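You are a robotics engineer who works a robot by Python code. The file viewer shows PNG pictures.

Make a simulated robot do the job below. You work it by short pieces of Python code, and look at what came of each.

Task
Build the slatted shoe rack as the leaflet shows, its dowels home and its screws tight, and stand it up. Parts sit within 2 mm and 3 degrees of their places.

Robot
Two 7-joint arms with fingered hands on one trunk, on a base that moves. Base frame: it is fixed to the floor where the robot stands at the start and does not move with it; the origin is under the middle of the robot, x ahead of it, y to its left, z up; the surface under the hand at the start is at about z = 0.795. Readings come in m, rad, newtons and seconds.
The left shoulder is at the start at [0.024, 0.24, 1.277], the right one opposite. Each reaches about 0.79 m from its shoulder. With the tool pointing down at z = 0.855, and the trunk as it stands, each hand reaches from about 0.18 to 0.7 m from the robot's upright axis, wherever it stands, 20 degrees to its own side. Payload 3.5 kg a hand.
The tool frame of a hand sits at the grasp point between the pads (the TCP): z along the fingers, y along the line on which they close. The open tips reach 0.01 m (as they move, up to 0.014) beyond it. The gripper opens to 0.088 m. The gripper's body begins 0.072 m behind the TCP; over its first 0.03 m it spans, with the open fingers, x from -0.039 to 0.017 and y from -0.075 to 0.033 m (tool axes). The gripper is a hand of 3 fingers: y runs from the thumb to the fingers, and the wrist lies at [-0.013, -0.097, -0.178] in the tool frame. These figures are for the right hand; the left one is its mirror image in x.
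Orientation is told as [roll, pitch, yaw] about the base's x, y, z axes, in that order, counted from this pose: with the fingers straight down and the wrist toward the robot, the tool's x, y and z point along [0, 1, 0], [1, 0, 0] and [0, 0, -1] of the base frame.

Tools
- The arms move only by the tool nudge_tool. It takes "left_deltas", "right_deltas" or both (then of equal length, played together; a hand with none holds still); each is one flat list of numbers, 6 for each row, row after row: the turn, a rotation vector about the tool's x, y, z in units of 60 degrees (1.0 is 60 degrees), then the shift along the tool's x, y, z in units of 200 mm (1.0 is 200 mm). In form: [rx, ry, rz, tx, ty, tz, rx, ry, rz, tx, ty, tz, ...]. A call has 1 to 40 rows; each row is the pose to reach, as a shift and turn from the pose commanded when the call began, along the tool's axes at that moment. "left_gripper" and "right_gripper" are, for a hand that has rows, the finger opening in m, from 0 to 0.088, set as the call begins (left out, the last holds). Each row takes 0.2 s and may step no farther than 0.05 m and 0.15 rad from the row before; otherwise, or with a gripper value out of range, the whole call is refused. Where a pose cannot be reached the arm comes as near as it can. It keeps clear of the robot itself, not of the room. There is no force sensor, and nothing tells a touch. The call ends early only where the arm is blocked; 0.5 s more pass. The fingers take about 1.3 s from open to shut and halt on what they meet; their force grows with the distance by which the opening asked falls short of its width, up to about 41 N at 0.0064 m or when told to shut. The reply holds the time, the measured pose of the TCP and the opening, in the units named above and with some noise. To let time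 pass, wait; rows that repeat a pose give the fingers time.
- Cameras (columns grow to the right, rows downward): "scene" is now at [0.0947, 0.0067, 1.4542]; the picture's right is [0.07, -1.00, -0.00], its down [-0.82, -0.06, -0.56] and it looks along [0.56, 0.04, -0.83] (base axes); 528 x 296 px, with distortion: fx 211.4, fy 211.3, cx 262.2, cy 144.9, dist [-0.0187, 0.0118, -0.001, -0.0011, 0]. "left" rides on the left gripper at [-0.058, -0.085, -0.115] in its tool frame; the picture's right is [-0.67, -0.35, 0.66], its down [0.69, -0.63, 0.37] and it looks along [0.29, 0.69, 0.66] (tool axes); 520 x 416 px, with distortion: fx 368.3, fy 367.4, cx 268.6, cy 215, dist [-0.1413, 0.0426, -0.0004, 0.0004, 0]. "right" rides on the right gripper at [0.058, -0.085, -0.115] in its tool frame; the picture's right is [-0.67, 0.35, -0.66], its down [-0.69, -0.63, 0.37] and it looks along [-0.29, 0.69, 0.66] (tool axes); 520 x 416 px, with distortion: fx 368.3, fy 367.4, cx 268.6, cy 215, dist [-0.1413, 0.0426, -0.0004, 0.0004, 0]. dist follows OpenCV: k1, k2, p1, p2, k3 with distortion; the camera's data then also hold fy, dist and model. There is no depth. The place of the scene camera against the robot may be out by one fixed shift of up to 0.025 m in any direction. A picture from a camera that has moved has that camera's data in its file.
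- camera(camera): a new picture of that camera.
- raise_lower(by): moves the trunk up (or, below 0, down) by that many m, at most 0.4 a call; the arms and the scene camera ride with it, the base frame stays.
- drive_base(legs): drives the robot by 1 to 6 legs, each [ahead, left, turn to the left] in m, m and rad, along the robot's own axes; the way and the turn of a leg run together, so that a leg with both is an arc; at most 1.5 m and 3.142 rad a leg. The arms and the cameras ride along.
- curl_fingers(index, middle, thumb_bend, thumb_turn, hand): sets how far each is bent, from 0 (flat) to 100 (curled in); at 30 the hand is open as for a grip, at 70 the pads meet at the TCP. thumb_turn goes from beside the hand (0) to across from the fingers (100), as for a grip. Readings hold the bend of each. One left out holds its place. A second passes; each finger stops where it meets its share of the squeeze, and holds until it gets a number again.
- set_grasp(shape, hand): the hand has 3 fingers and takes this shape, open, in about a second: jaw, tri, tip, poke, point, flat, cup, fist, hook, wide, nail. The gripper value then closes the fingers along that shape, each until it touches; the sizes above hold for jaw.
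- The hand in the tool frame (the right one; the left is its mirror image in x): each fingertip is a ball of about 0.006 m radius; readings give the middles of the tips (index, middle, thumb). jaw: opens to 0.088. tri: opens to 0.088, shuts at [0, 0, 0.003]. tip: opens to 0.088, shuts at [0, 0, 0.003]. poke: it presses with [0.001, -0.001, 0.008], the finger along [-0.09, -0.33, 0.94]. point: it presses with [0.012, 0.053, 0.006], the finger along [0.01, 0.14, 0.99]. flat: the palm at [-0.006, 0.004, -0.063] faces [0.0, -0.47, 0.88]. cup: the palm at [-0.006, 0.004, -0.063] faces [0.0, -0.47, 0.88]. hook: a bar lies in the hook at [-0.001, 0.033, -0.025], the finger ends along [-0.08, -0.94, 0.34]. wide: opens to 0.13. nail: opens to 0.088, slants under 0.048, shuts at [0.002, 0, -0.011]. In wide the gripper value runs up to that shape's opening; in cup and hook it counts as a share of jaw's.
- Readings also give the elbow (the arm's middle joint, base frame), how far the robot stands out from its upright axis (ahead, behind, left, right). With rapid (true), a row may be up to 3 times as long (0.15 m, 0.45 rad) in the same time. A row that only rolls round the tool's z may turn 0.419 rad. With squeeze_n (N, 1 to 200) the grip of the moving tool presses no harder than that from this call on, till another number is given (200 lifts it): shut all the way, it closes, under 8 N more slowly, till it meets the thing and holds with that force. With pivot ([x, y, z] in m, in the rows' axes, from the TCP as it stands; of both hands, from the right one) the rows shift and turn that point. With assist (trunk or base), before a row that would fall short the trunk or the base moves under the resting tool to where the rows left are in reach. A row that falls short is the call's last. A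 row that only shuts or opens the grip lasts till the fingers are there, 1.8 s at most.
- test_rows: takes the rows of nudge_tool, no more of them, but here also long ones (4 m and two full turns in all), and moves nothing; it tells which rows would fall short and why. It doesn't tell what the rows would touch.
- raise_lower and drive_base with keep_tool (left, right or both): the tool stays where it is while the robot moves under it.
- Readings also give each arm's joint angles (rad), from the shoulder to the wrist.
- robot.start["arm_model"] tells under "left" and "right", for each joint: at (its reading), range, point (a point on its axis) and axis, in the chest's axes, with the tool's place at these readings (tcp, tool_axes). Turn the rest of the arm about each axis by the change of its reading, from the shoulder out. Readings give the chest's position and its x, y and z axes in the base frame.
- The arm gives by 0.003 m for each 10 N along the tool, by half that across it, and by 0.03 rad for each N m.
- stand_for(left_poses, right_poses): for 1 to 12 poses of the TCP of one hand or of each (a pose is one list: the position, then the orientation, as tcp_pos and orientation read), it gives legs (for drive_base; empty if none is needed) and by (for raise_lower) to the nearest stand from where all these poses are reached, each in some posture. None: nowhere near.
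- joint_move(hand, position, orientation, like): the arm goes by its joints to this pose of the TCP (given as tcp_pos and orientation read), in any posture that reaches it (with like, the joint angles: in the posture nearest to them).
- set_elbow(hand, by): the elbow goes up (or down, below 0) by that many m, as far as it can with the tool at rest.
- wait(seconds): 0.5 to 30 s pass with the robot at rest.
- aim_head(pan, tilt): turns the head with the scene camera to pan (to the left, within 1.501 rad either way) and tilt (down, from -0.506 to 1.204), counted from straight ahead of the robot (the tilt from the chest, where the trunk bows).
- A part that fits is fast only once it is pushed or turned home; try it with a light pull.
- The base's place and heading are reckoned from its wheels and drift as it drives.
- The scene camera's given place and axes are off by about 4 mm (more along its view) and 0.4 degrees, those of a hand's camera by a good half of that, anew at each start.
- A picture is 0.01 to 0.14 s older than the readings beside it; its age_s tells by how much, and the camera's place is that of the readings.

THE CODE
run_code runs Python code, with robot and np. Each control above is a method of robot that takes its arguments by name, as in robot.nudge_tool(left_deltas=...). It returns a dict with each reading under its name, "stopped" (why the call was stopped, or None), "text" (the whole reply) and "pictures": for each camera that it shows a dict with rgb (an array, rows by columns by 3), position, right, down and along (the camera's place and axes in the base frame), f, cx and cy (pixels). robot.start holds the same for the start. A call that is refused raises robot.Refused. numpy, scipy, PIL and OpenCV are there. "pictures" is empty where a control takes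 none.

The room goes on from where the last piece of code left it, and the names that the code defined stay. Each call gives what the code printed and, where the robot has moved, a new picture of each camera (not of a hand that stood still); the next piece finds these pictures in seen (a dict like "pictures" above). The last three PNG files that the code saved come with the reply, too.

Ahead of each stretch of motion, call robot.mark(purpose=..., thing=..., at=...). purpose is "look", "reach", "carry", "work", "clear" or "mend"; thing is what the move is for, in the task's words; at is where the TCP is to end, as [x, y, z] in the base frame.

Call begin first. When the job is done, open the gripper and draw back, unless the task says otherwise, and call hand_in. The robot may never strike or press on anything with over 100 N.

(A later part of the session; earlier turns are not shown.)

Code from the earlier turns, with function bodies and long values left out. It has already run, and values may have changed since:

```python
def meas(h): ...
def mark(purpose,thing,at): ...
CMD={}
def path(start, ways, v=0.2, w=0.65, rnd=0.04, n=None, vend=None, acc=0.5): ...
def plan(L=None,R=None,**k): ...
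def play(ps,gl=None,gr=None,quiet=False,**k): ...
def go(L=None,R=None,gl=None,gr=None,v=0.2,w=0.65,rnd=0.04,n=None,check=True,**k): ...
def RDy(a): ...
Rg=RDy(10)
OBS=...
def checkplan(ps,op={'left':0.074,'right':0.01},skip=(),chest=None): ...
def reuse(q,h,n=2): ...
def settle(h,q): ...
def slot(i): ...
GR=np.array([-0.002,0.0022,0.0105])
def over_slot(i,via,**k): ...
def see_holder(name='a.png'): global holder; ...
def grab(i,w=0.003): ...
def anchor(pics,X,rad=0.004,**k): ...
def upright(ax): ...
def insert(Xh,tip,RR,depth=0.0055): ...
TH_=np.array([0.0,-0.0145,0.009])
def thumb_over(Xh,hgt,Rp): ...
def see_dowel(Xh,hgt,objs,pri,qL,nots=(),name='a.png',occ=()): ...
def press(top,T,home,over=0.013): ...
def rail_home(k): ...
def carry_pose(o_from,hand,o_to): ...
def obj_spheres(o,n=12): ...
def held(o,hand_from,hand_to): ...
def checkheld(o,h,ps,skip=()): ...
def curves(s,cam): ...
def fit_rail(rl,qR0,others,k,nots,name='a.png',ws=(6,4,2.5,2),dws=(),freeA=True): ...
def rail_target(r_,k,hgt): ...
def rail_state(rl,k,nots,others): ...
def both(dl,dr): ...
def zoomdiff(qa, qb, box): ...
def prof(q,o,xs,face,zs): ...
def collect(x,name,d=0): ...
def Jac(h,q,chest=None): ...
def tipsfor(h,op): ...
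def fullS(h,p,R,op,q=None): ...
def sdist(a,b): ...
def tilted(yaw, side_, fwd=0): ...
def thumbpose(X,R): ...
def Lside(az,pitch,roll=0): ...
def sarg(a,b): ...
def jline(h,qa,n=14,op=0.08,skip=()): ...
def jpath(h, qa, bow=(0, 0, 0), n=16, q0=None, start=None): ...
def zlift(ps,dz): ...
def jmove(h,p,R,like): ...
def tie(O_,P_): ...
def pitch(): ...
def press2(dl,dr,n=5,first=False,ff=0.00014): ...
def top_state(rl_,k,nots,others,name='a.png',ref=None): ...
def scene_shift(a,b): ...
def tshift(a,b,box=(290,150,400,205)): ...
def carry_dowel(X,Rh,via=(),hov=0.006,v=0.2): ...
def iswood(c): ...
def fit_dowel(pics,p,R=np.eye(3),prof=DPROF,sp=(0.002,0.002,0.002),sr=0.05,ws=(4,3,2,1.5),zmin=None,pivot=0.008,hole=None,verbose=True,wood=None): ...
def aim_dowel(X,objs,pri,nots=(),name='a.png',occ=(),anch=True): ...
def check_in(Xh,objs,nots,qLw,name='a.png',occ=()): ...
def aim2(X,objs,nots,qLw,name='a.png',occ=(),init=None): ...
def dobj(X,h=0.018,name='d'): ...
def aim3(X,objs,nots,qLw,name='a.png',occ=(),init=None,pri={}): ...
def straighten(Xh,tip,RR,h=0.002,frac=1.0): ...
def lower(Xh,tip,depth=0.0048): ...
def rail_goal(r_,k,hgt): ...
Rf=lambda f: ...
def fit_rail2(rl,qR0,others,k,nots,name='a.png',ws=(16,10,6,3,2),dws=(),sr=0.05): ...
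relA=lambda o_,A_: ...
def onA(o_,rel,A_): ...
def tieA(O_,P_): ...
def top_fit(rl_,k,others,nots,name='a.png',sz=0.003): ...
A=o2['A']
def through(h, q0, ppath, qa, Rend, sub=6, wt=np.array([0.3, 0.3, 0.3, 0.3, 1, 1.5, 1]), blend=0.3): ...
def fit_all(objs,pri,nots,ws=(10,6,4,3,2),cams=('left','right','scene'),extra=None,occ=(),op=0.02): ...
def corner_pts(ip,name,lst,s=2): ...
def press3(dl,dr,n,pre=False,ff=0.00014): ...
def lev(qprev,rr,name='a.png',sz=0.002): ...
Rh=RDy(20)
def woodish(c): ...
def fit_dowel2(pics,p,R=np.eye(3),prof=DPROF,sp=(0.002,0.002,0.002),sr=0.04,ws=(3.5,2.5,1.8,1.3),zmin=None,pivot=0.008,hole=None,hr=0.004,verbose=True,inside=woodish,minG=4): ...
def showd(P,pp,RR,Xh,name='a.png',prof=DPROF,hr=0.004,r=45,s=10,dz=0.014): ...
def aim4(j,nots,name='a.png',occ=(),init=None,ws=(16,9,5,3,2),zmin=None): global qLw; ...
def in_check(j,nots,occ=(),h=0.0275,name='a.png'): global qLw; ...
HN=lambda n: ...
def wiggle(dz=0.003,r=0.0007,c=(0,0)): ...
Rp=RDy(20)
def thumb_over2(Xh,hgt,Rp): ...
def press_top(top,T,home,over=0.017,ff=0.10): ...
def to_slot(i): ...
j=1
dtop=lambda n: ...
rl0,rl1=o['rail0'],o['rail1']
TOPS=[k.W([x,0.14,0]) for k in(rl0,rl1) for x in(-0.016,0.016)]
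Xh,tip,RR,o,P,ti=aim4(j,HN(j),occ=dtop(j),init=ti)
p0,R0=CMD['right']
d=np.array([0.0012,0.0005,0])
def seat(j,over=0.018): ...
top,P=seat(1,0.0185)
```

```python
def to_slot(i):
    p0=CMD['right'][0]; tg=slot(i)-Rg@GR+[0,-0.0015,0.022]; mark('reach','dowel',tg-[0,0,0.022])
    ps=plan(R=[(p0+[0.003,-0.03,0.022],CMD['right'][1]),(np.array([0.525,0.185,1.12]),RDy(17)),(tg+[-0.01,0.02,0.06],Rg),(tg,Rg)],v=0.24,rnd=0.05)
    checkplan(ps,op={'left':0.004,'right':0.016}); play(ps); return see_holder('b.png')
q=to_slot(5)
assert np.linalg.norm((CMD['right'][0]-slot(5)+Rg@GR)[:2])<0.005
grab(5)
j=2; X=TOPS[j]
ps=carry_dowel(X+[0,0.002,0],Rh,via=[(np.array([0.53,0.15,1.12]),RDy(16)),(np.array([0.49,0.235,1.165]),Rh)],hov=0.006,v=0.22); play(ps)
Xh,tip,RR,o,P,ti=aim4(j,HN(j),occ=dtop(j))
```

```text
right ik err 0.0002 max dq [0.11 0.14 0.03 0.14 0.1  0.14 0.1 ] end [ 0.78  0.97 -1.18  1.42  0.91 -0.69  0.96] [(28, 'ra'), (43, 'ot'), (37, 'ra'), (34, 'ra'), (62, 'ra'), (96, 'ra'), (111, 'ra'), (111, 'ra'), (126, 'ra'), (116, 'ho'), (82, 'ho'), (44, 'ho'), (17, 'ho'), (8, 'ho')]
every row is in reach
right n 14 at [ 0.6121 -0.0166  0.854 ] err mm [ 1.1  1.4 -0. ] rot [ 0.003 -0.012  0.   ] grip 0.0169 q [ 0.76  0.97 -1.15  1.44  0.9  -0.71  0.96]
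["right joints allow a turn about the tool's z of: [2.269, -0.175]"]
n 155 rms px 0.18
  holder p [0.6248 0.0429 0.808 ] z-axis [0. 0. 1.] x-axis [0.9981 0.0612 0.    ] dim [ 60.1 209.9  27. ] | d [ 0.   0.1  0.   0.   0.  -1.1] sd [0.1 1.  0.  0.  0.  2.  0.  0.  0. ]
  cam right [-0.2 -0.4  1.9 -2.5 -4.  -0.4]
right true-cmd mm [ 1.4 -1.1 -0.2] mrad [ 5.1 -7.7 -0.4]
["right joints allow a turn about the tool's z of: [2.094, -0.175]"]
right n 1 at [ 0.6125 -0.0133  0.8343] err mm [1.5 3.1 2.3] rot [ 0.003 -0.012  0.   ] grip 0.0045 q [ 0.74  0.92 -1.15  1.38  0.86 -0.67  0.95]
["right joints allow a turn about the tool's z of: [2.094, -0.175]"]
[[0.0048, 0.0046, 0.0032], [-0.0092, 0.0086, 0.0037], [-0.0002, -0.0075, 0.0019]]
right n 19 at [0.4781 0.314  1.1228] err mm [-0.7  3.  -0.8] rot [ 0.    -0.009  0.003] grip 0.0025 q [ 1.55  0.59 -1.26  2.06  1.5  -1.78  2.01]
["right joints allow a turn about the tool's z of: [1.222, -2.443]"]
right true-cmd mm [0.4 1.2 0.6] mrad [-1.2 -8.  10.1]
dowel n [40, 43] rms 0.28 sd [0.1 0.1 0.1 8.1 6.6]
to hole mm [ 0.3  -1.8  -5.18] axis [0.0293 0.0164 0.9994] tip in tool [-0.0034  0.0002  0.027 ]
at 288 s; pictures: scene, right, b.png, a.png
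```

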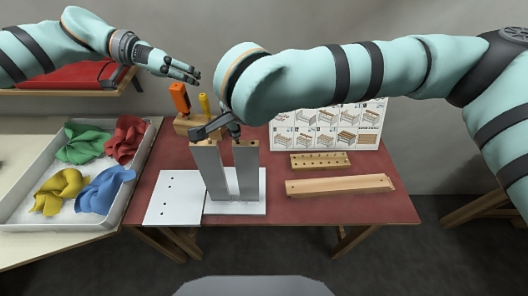

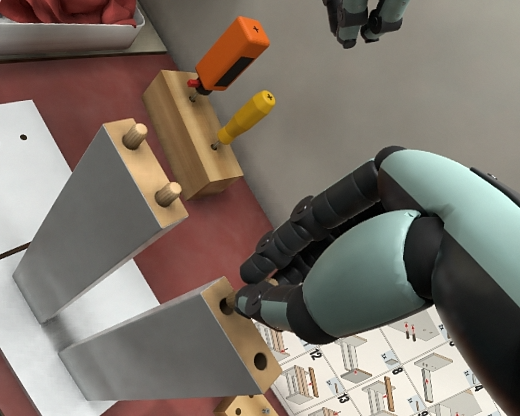

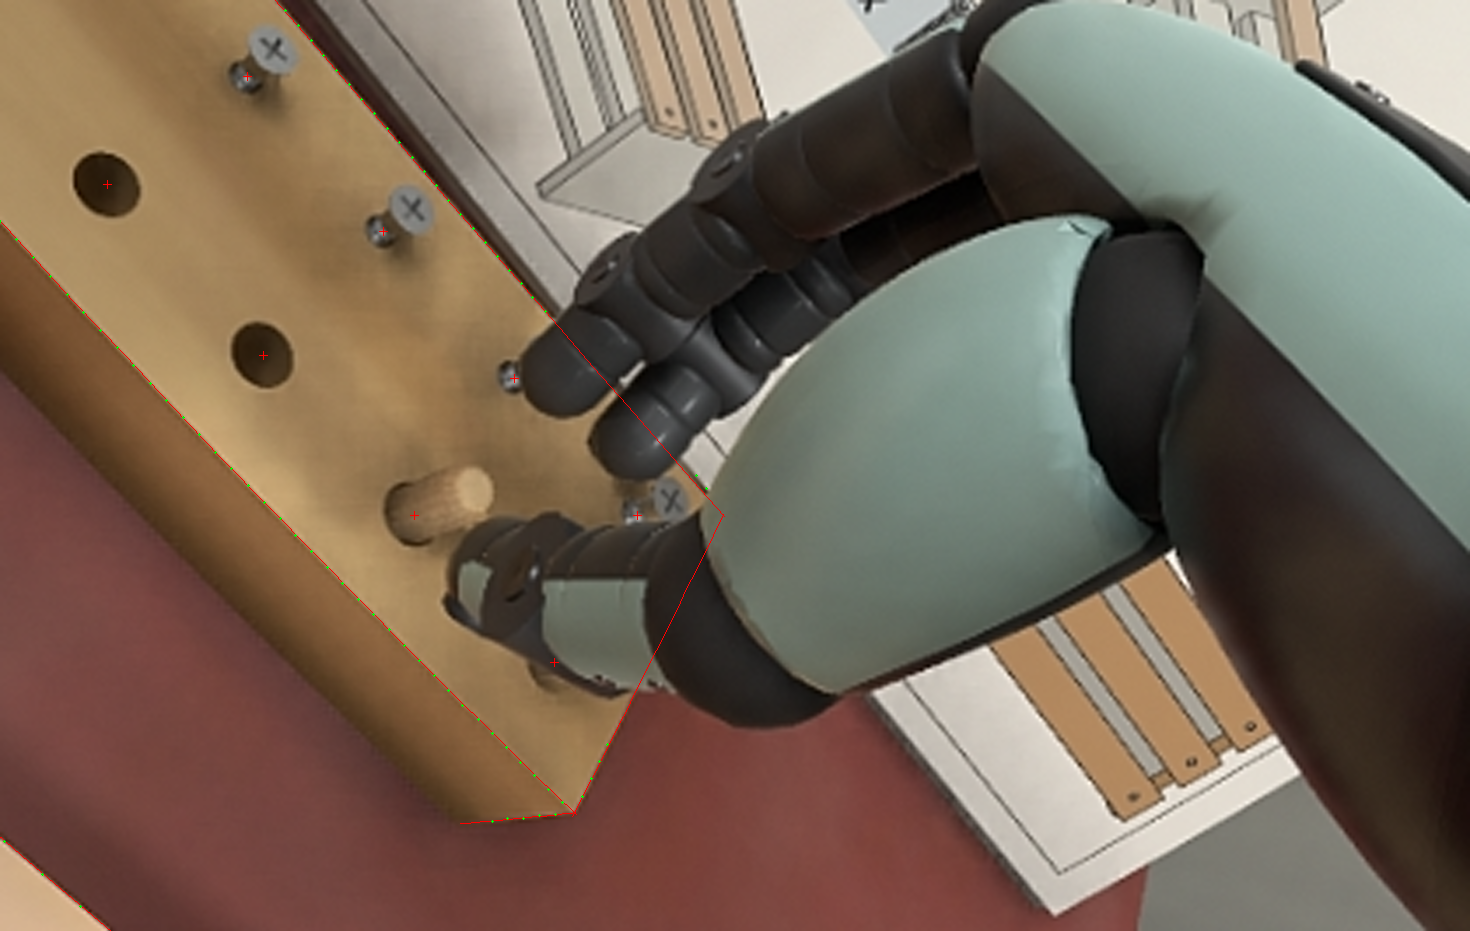

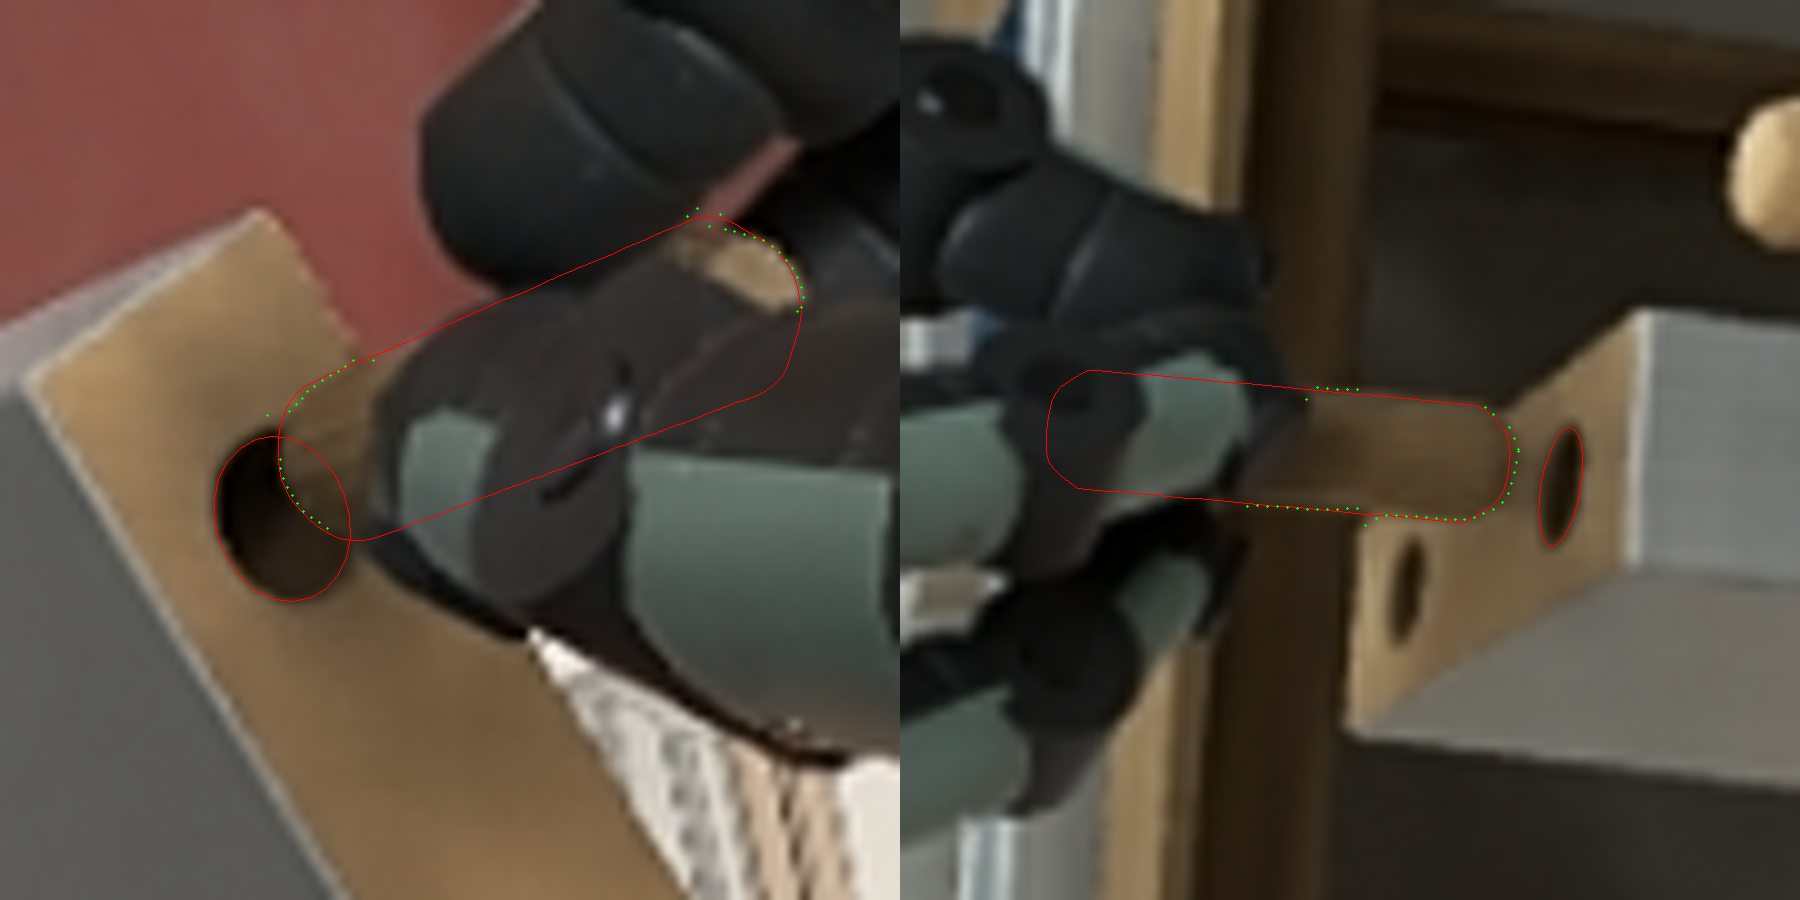

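```python
straighten(Xh,tip,RR,0.0028,0.0)
Xh,tip,RR,o,P,ti=aim4(j,HN(j),occ=dtop(j),init=ti)
```

```text
["right joints allow a turn about the tool's z of: [1.222, -2.443]"]
right true-cmd mm [-0.2 -0.7  0.1] mrad [-2.2 -7.3  9.8]
dowel n [37, 35] rms 0.29 sd [0.1 0.2 0.1 9.1 7.3]
to hole mm [ 0.38  0.6  -3.45] axis [0.0185 0.0056 0.9998] tip in tool [-0.0033  0.0001  0.0264]
at 289 s; pictures: scene, a.png
```

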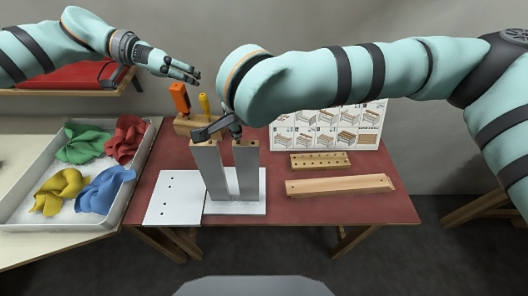

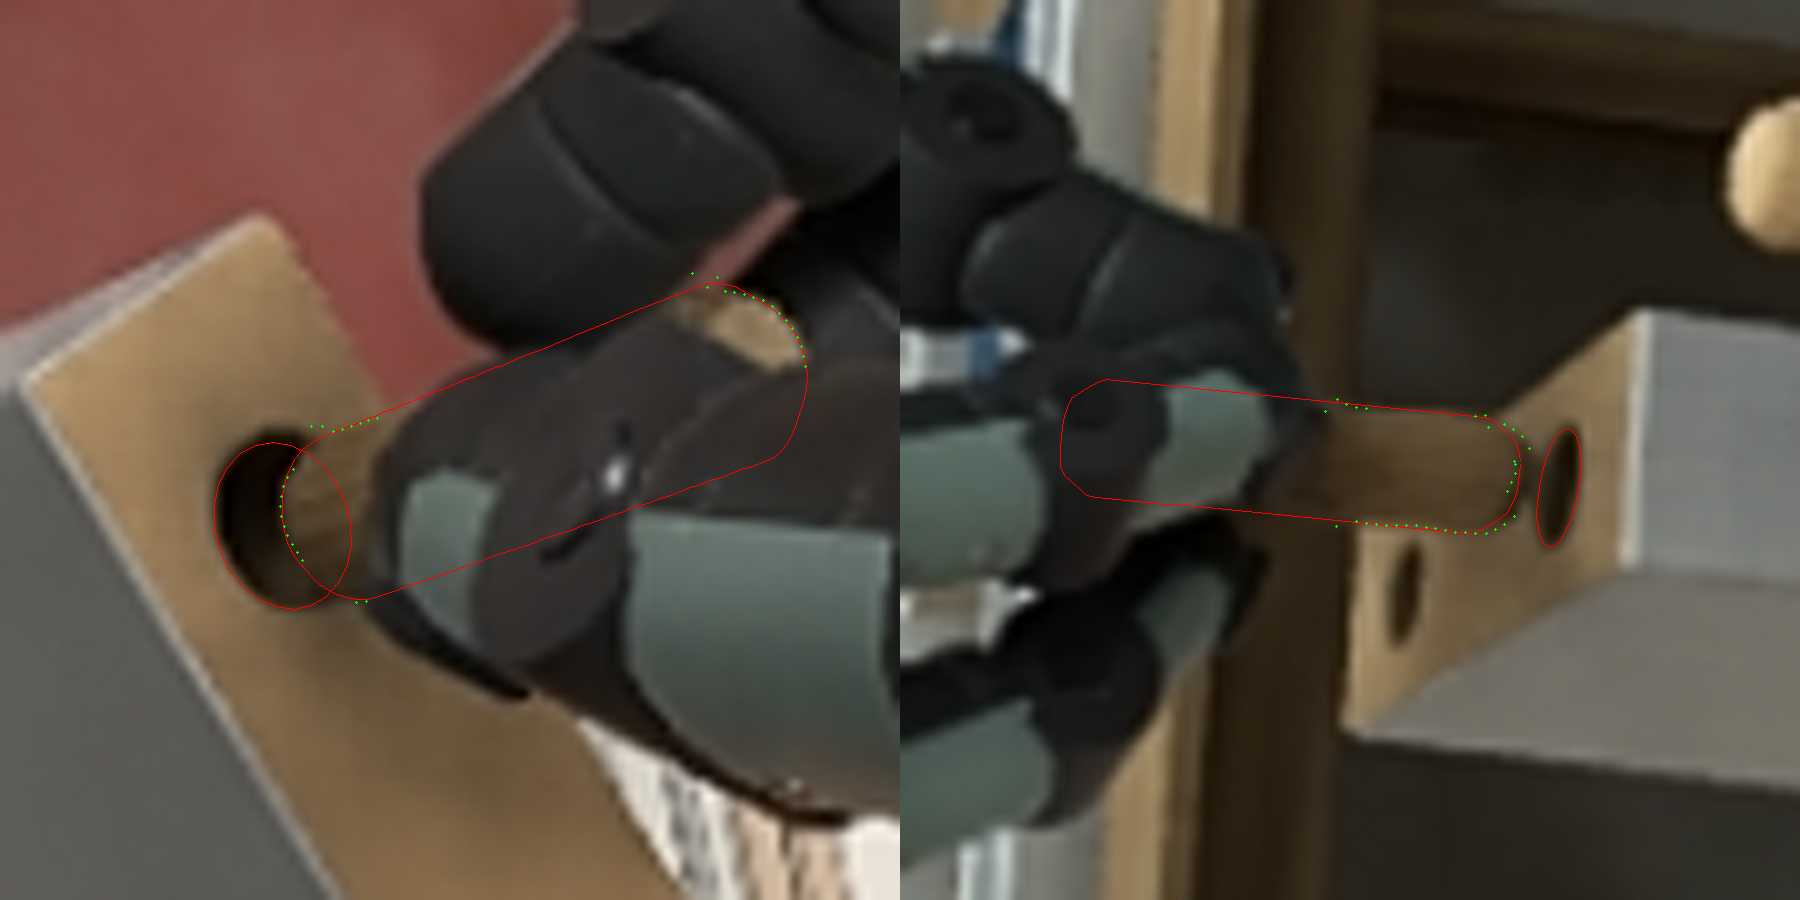

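```python
lower(Xh+[0,0.0001,0],tip,0.0048)
top,P=in_check(j,HN(j+1),occ=dtop(j))
```

```text
["right joints allow a turn about the tool's z of: [1.222, -2.443]"]
dowel n [25, 18] rms 0.26 sd [ 0.3  0.1  0.4 12.3 22.7]
top mm [-0.4  0.3 28.9] foot [0.2 0.6 0. ] [-0.0216 -0.0104  0.9997]
at 291 s; pictures: scene, right, a.png
```

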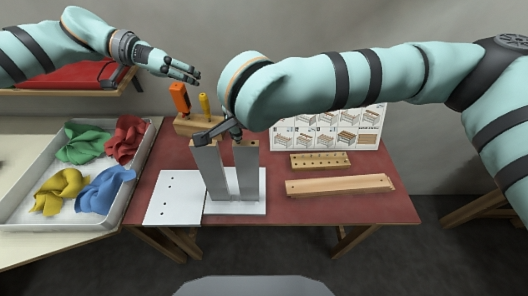

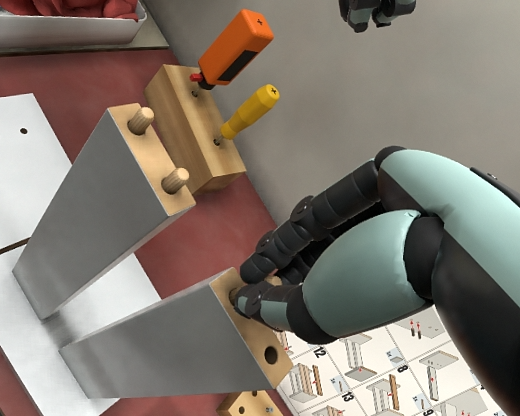

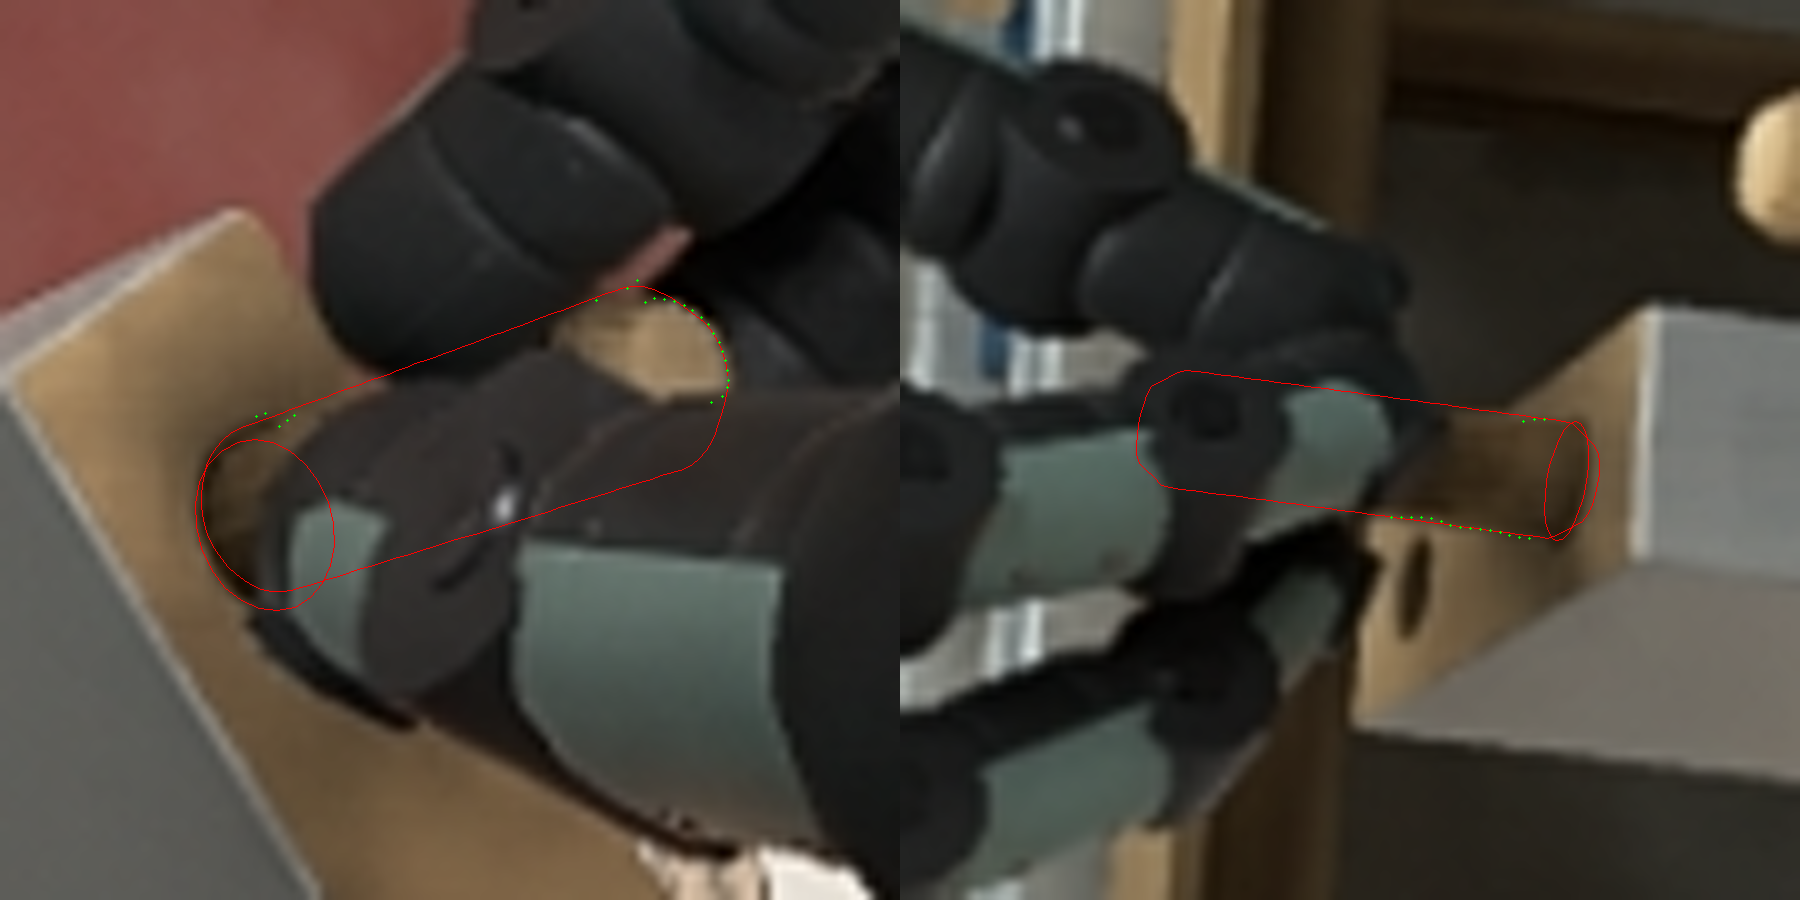

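```python
top,P=seat(2,0.0175)
```

```text
["right joints allow a turn about the tool's z of: [1.222, -2.443]"]
dowel n [81, 75] rms 0.30 sd [0.1 0.  0.1 5.5 6.2]
top mm [-0.3  0.2 26.7] foot [0.1 0.1 0. ] [-0.0127  0.0018  0.9999]
right true-cmd mm [-0.7 -0.5  0.1] mrad [-2.3 -7.7 10.3]
thumb-top [-0.3 -0.8  4.8]
["right joints allow a turn about the tool's z of: [1.222, -2.618]"]
gives mm [-2.1  1.9 17. ] [-0.0002, -0.0128, 0.0018]
["right joints allow a turn about the tool's z of: [1.222, -2.443]"]
dowel n [44, 35] rms 0.35 sd [ 0.1  0.1  0.1 22.8 26.7]
top mm [ 0.3  0.2 11. ] foot [0.2 0.9 0. ] [ 0.0031 -0.0677  0.9977]
at 298 s; pictures: scene, right, b.png, a.png
```

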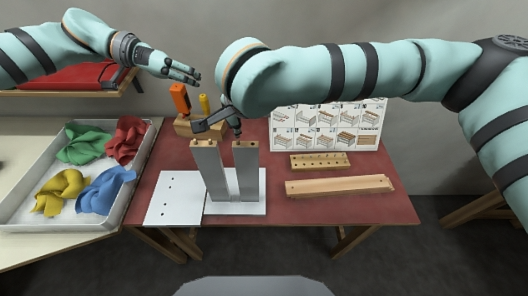

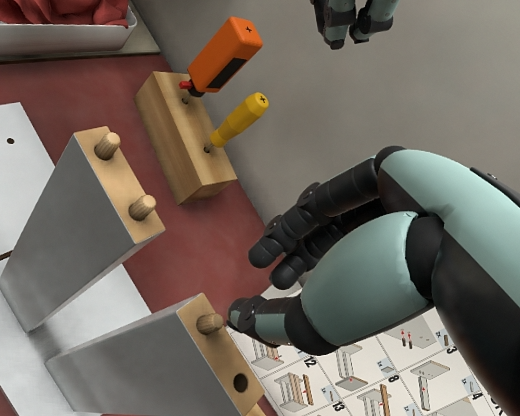

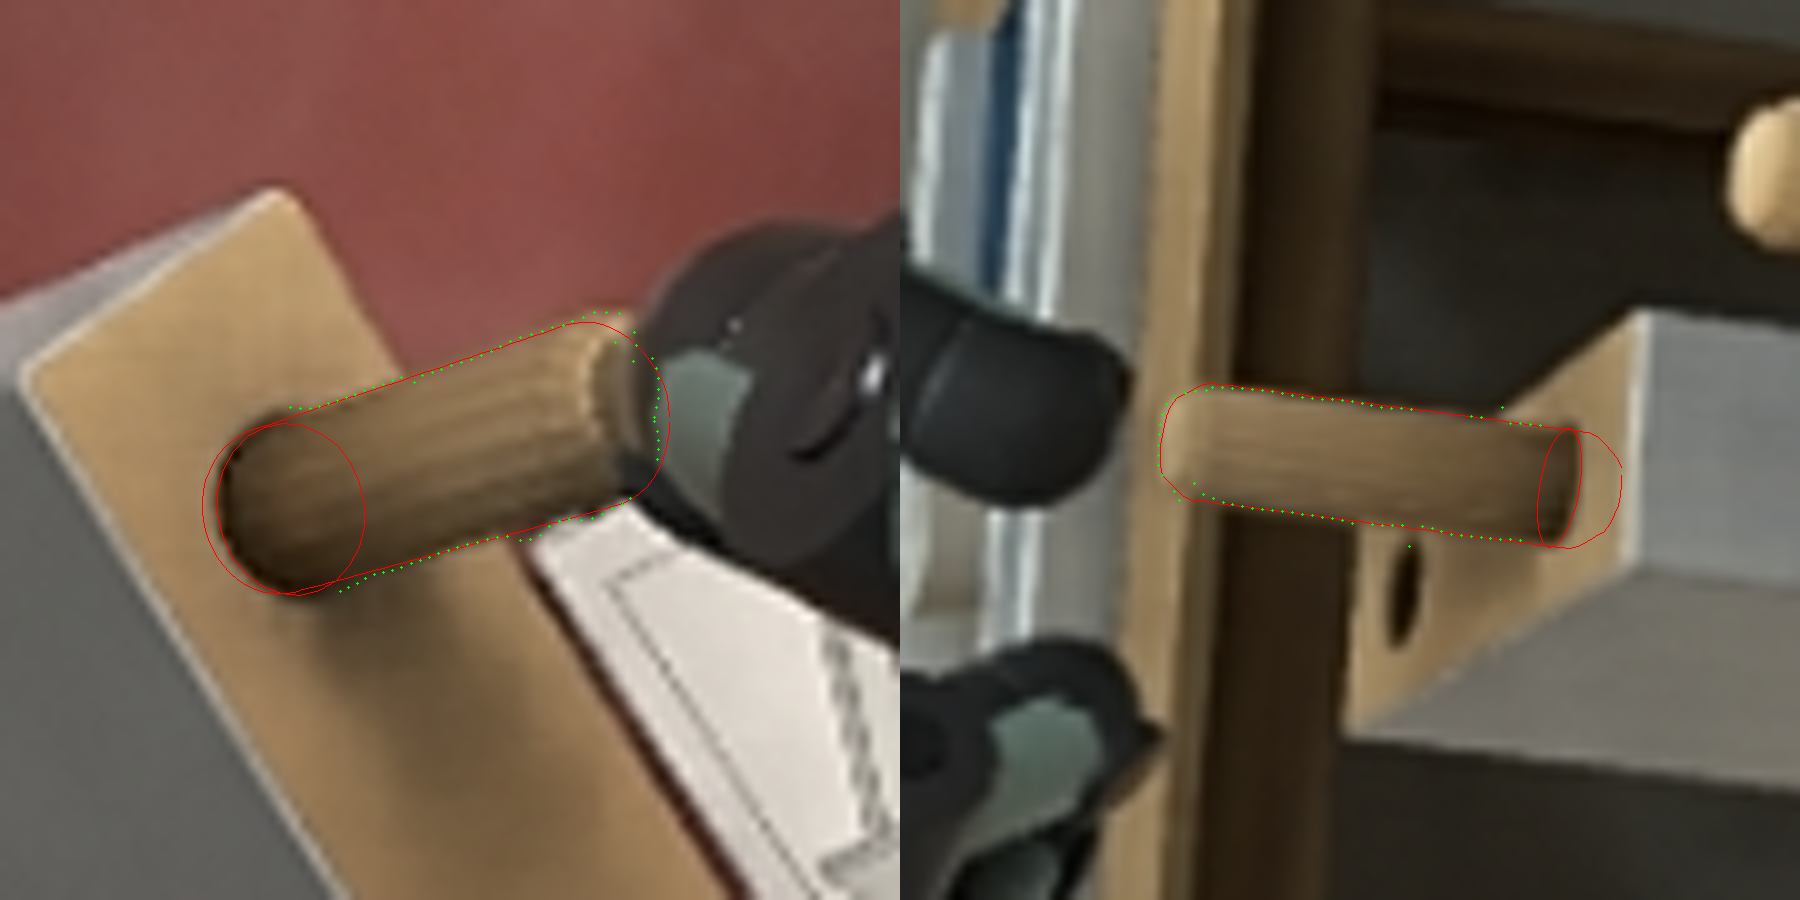

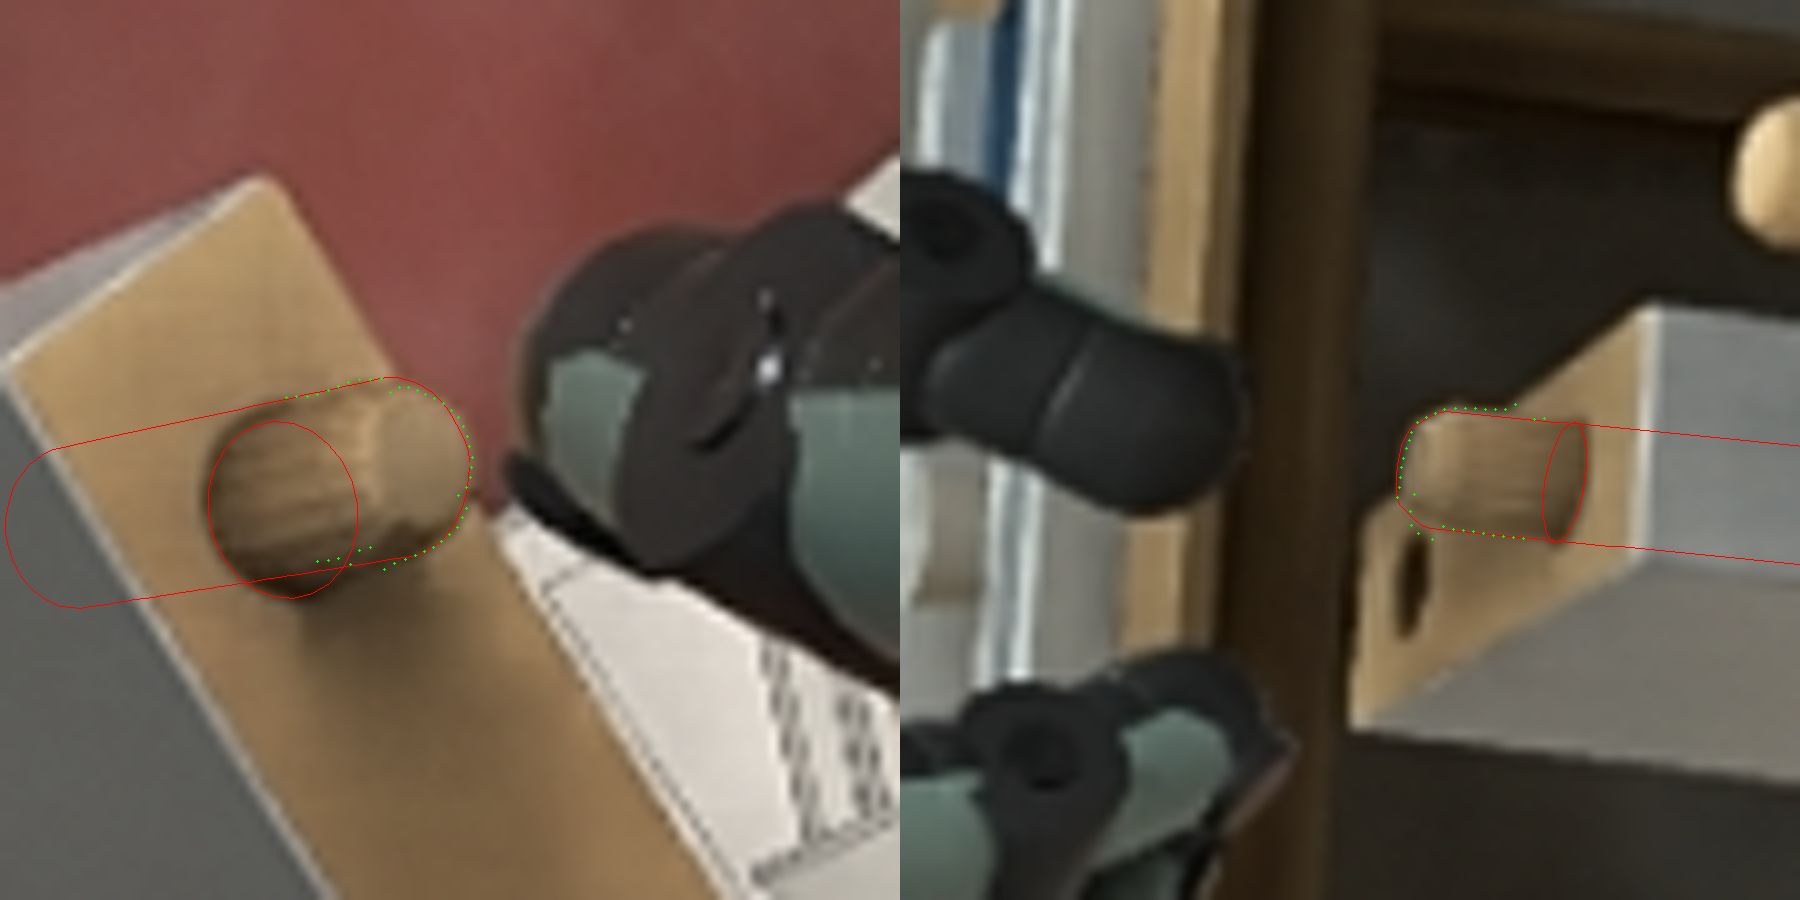

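```python
def repress(j,over,home=0.011):
    X=TOPS[j]; mark('work','dowel',X+[0,0,home]-Rp@TH_)
    p0=CMD['right'][0]; tg=X+[0,0,0.017]-Rp@TH_
    go(R=[((p0+tg)/2+[0,0,0.005],Rp),(tg,Rp)],v=0.12,quiet=True)
    top,P=in_check(j,HN(3),occ=[d_ for k,d_ in enumerate(dtop(3)) if k!=j],h=0.012,name='b.png'); a=settle('right',P[0]); T=a[0]+a[1]@TH_; print('thumb-top',((T-top)*1e3).round(1))
    p0,R0=CMD['right']; p1=p0+(X-T)*[1,1,0]; pe=p1+[0.1*over,0,X[2]+home-T[2]-over]; s=(p1-[0,0,0.002],R0); off=meas('right')[0]-p0
    r=play({'right':[s]+path(s,[(pe,R0)],v=0.04,acc=0.25)+[(pe,R0)]*2},quiet=True); print('gives mm',((meas('right')[0]-off-pe)*1e3).round(1),r['right_fingertips'][2])
    mark('clear','dowel',p1); go(R=[(p1+[0,0,0.004],R0)],v=0.1,check=False,quiet=True)
    return in_check(j,HN(3),h=0.0115,occ=[d_ for k,d_ in enumerate(dtop(3)) if k!=j])
settle('right',P[0])
top,P=repress(1,0.0198)
```

```text
right true-cmd mm [-0.2  0.7  1. ] mrad [-1.5 -9.4 10.3]
["right joints allow a turn about the tool's z of: [1.047, -2.618]"]
dowel n [39, 44] rms 0.41 sd [ 0.1  0.1  0.1 24.8 25.5]
top mm [-0.1  0.1 10.3] foot [0.2 0.3 0. ] [-0.0226 -0.0233  0.9995]
right true-cmd mm [-1.  -0.2  0.2] mrad [-0.2 -8.9  5.6]
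thumb-top [-0.8 -0.4  6.7]
["right joints allow a turn about the tool's z of: [1.047, -2.443]"]
gives mm [-2.7  1.5 18.8] [-0.0007, -0.0128, 0.0014]
["right joints allow a turn about the tool's z of: [1.047, -2.618]"]
dowel n [38, 43] rms 0.28 sd [ 0.1  0.1  0.1 25.8 27.1]
top mm [0.  0.1 9.9] foot [0.1 0.3 0. ] [-0.0095 -0.0163  0.9998]
at 303 s; pictures: scene, right, b.png, a.png
```

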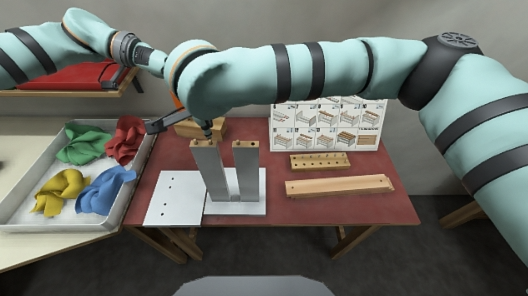

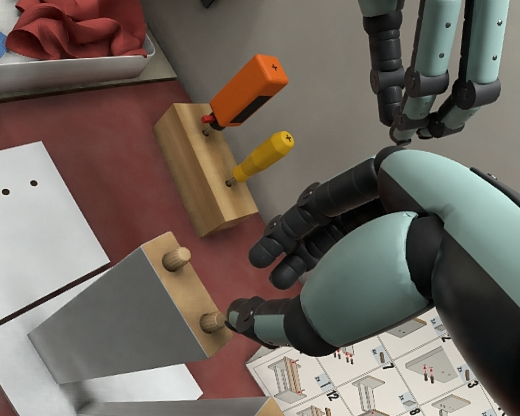

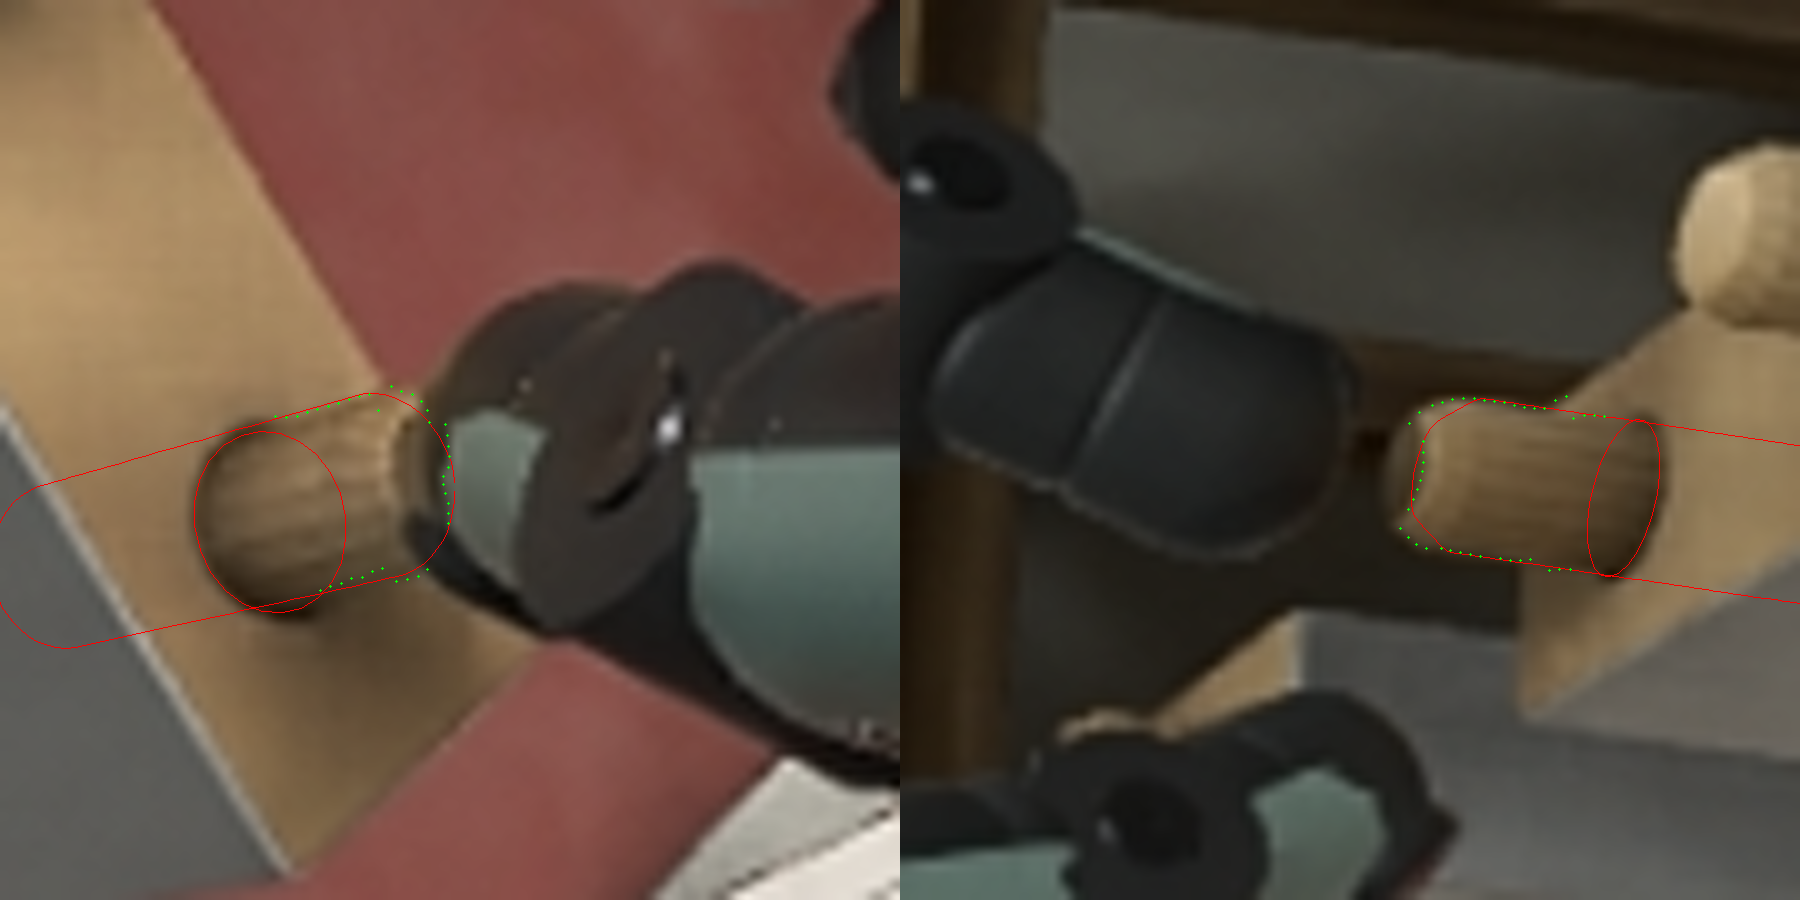

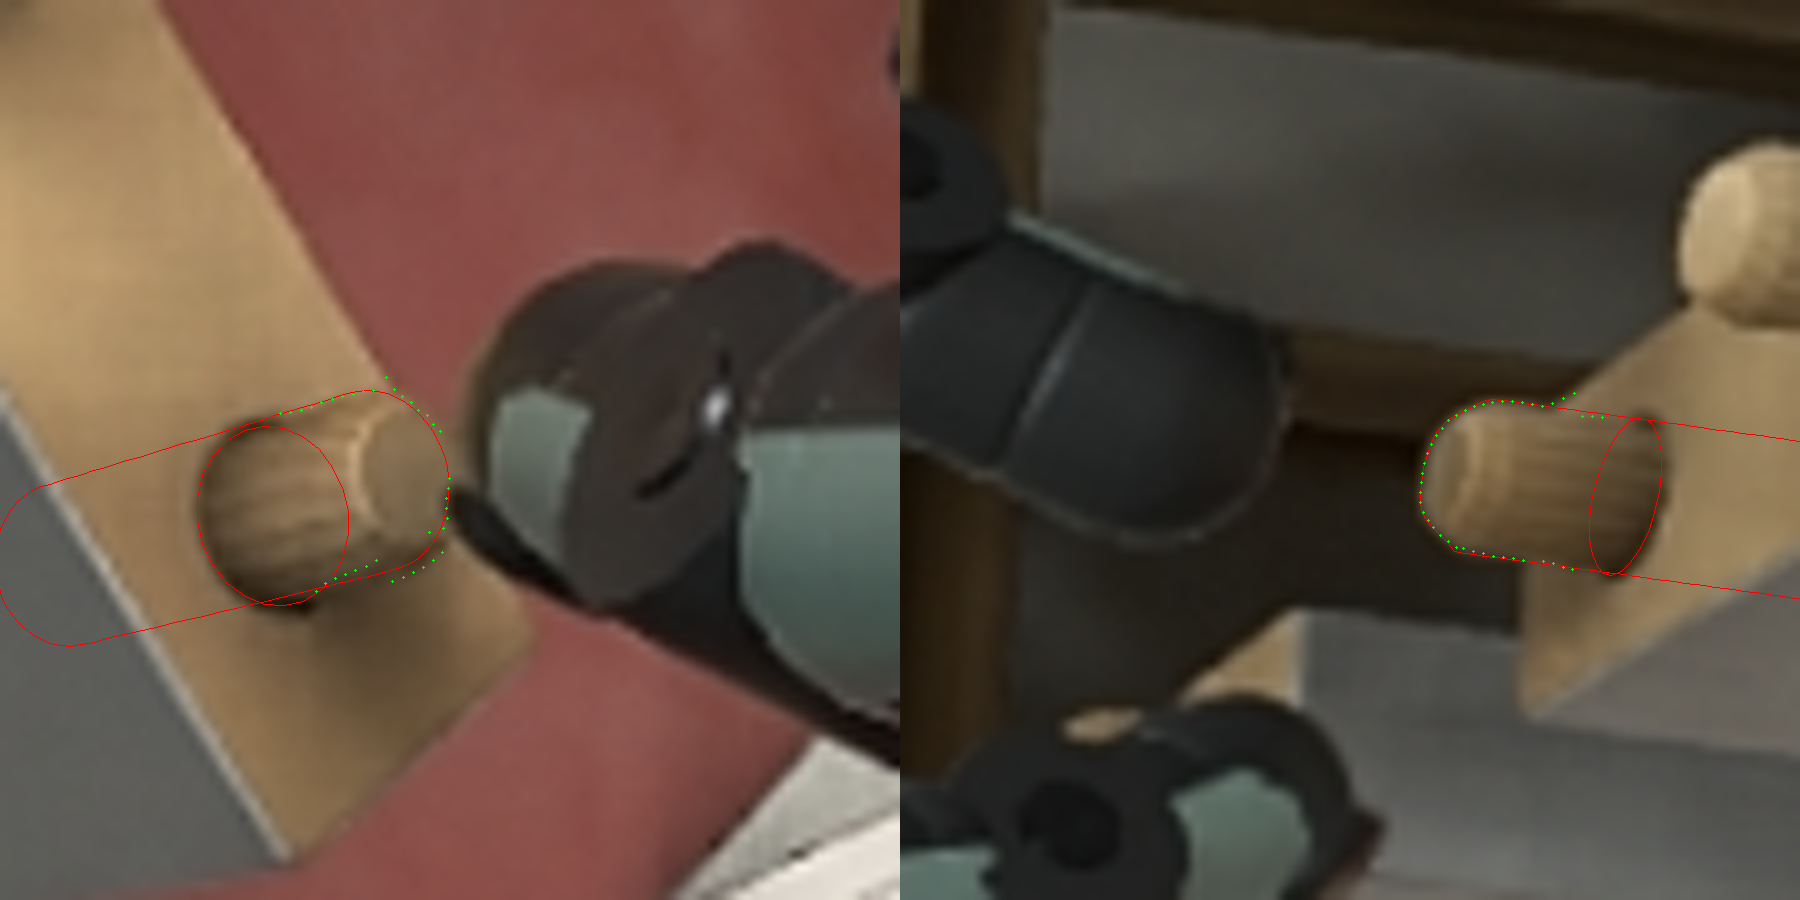

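```python
def again(j,cmd,n=3):
    X=TOPS[j]; mark('work','dowel',X+[0,0,0.01]-Rp@TH_)
    a=settle('right',P[0]); T=a[0]+a[1]@TH_
    p0,R0=CMD['right']; p1=p0+(X-T)*[1,1,0]; pe=p1+[0.002,0,X[2]+cmd-T[2]]; s=(p1-[0,0,0.005],R0); off=meas('right')[0]-p0
    r=play({'right':[s]+path(s,[(pe,R0)],v=0.04,acc=0.25)+[(pe,R0)]*2},quiet=True); print('gives mm',((meas('right')[0]-off-pe)*1e3).round(1),r['right_fingertips'][2])
    mark('clear','dowel',p1); go(R=[(p1,R0)],v=0.1,check=False,quiet=True)
    return in_check(j,HN(n),h=0.0095,occ=[d_ for k,d_ in enumerate(dtop(n)) if k!=j])
top,P=again(1,-0.0108)
```

```text
right true-cmd mm [-0.1 -0.2 -0.3] mrad [ 0.4 -9.3  6.5]
STOPPED: stopped in row 8 (right hand): the arm was blocked; the commanded pose is now the measured one
["right joints allow a turn about the tool's z of: [1.047, -2.618]", 'stopped in row 8 (right hand): the arm was blocked; the commanded pose is now the measured one']
gives mm [ 1.4  2.1 22.7] [0.0003, -0.0179, 0.0023]
["right joints allow a turn about the tool's z of: [1.047, -2.443]"]
dowel n [36, 43] rms 0.34 sd [ 0.1  0.1  0.1 28.3 25.5]
top mm [0.1 0.5 9.9] foot [0.3 0.5 0. ] [-0.0164 -0.0056  0.9999]
at 306 s; pictures: scene, right, a.png
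```

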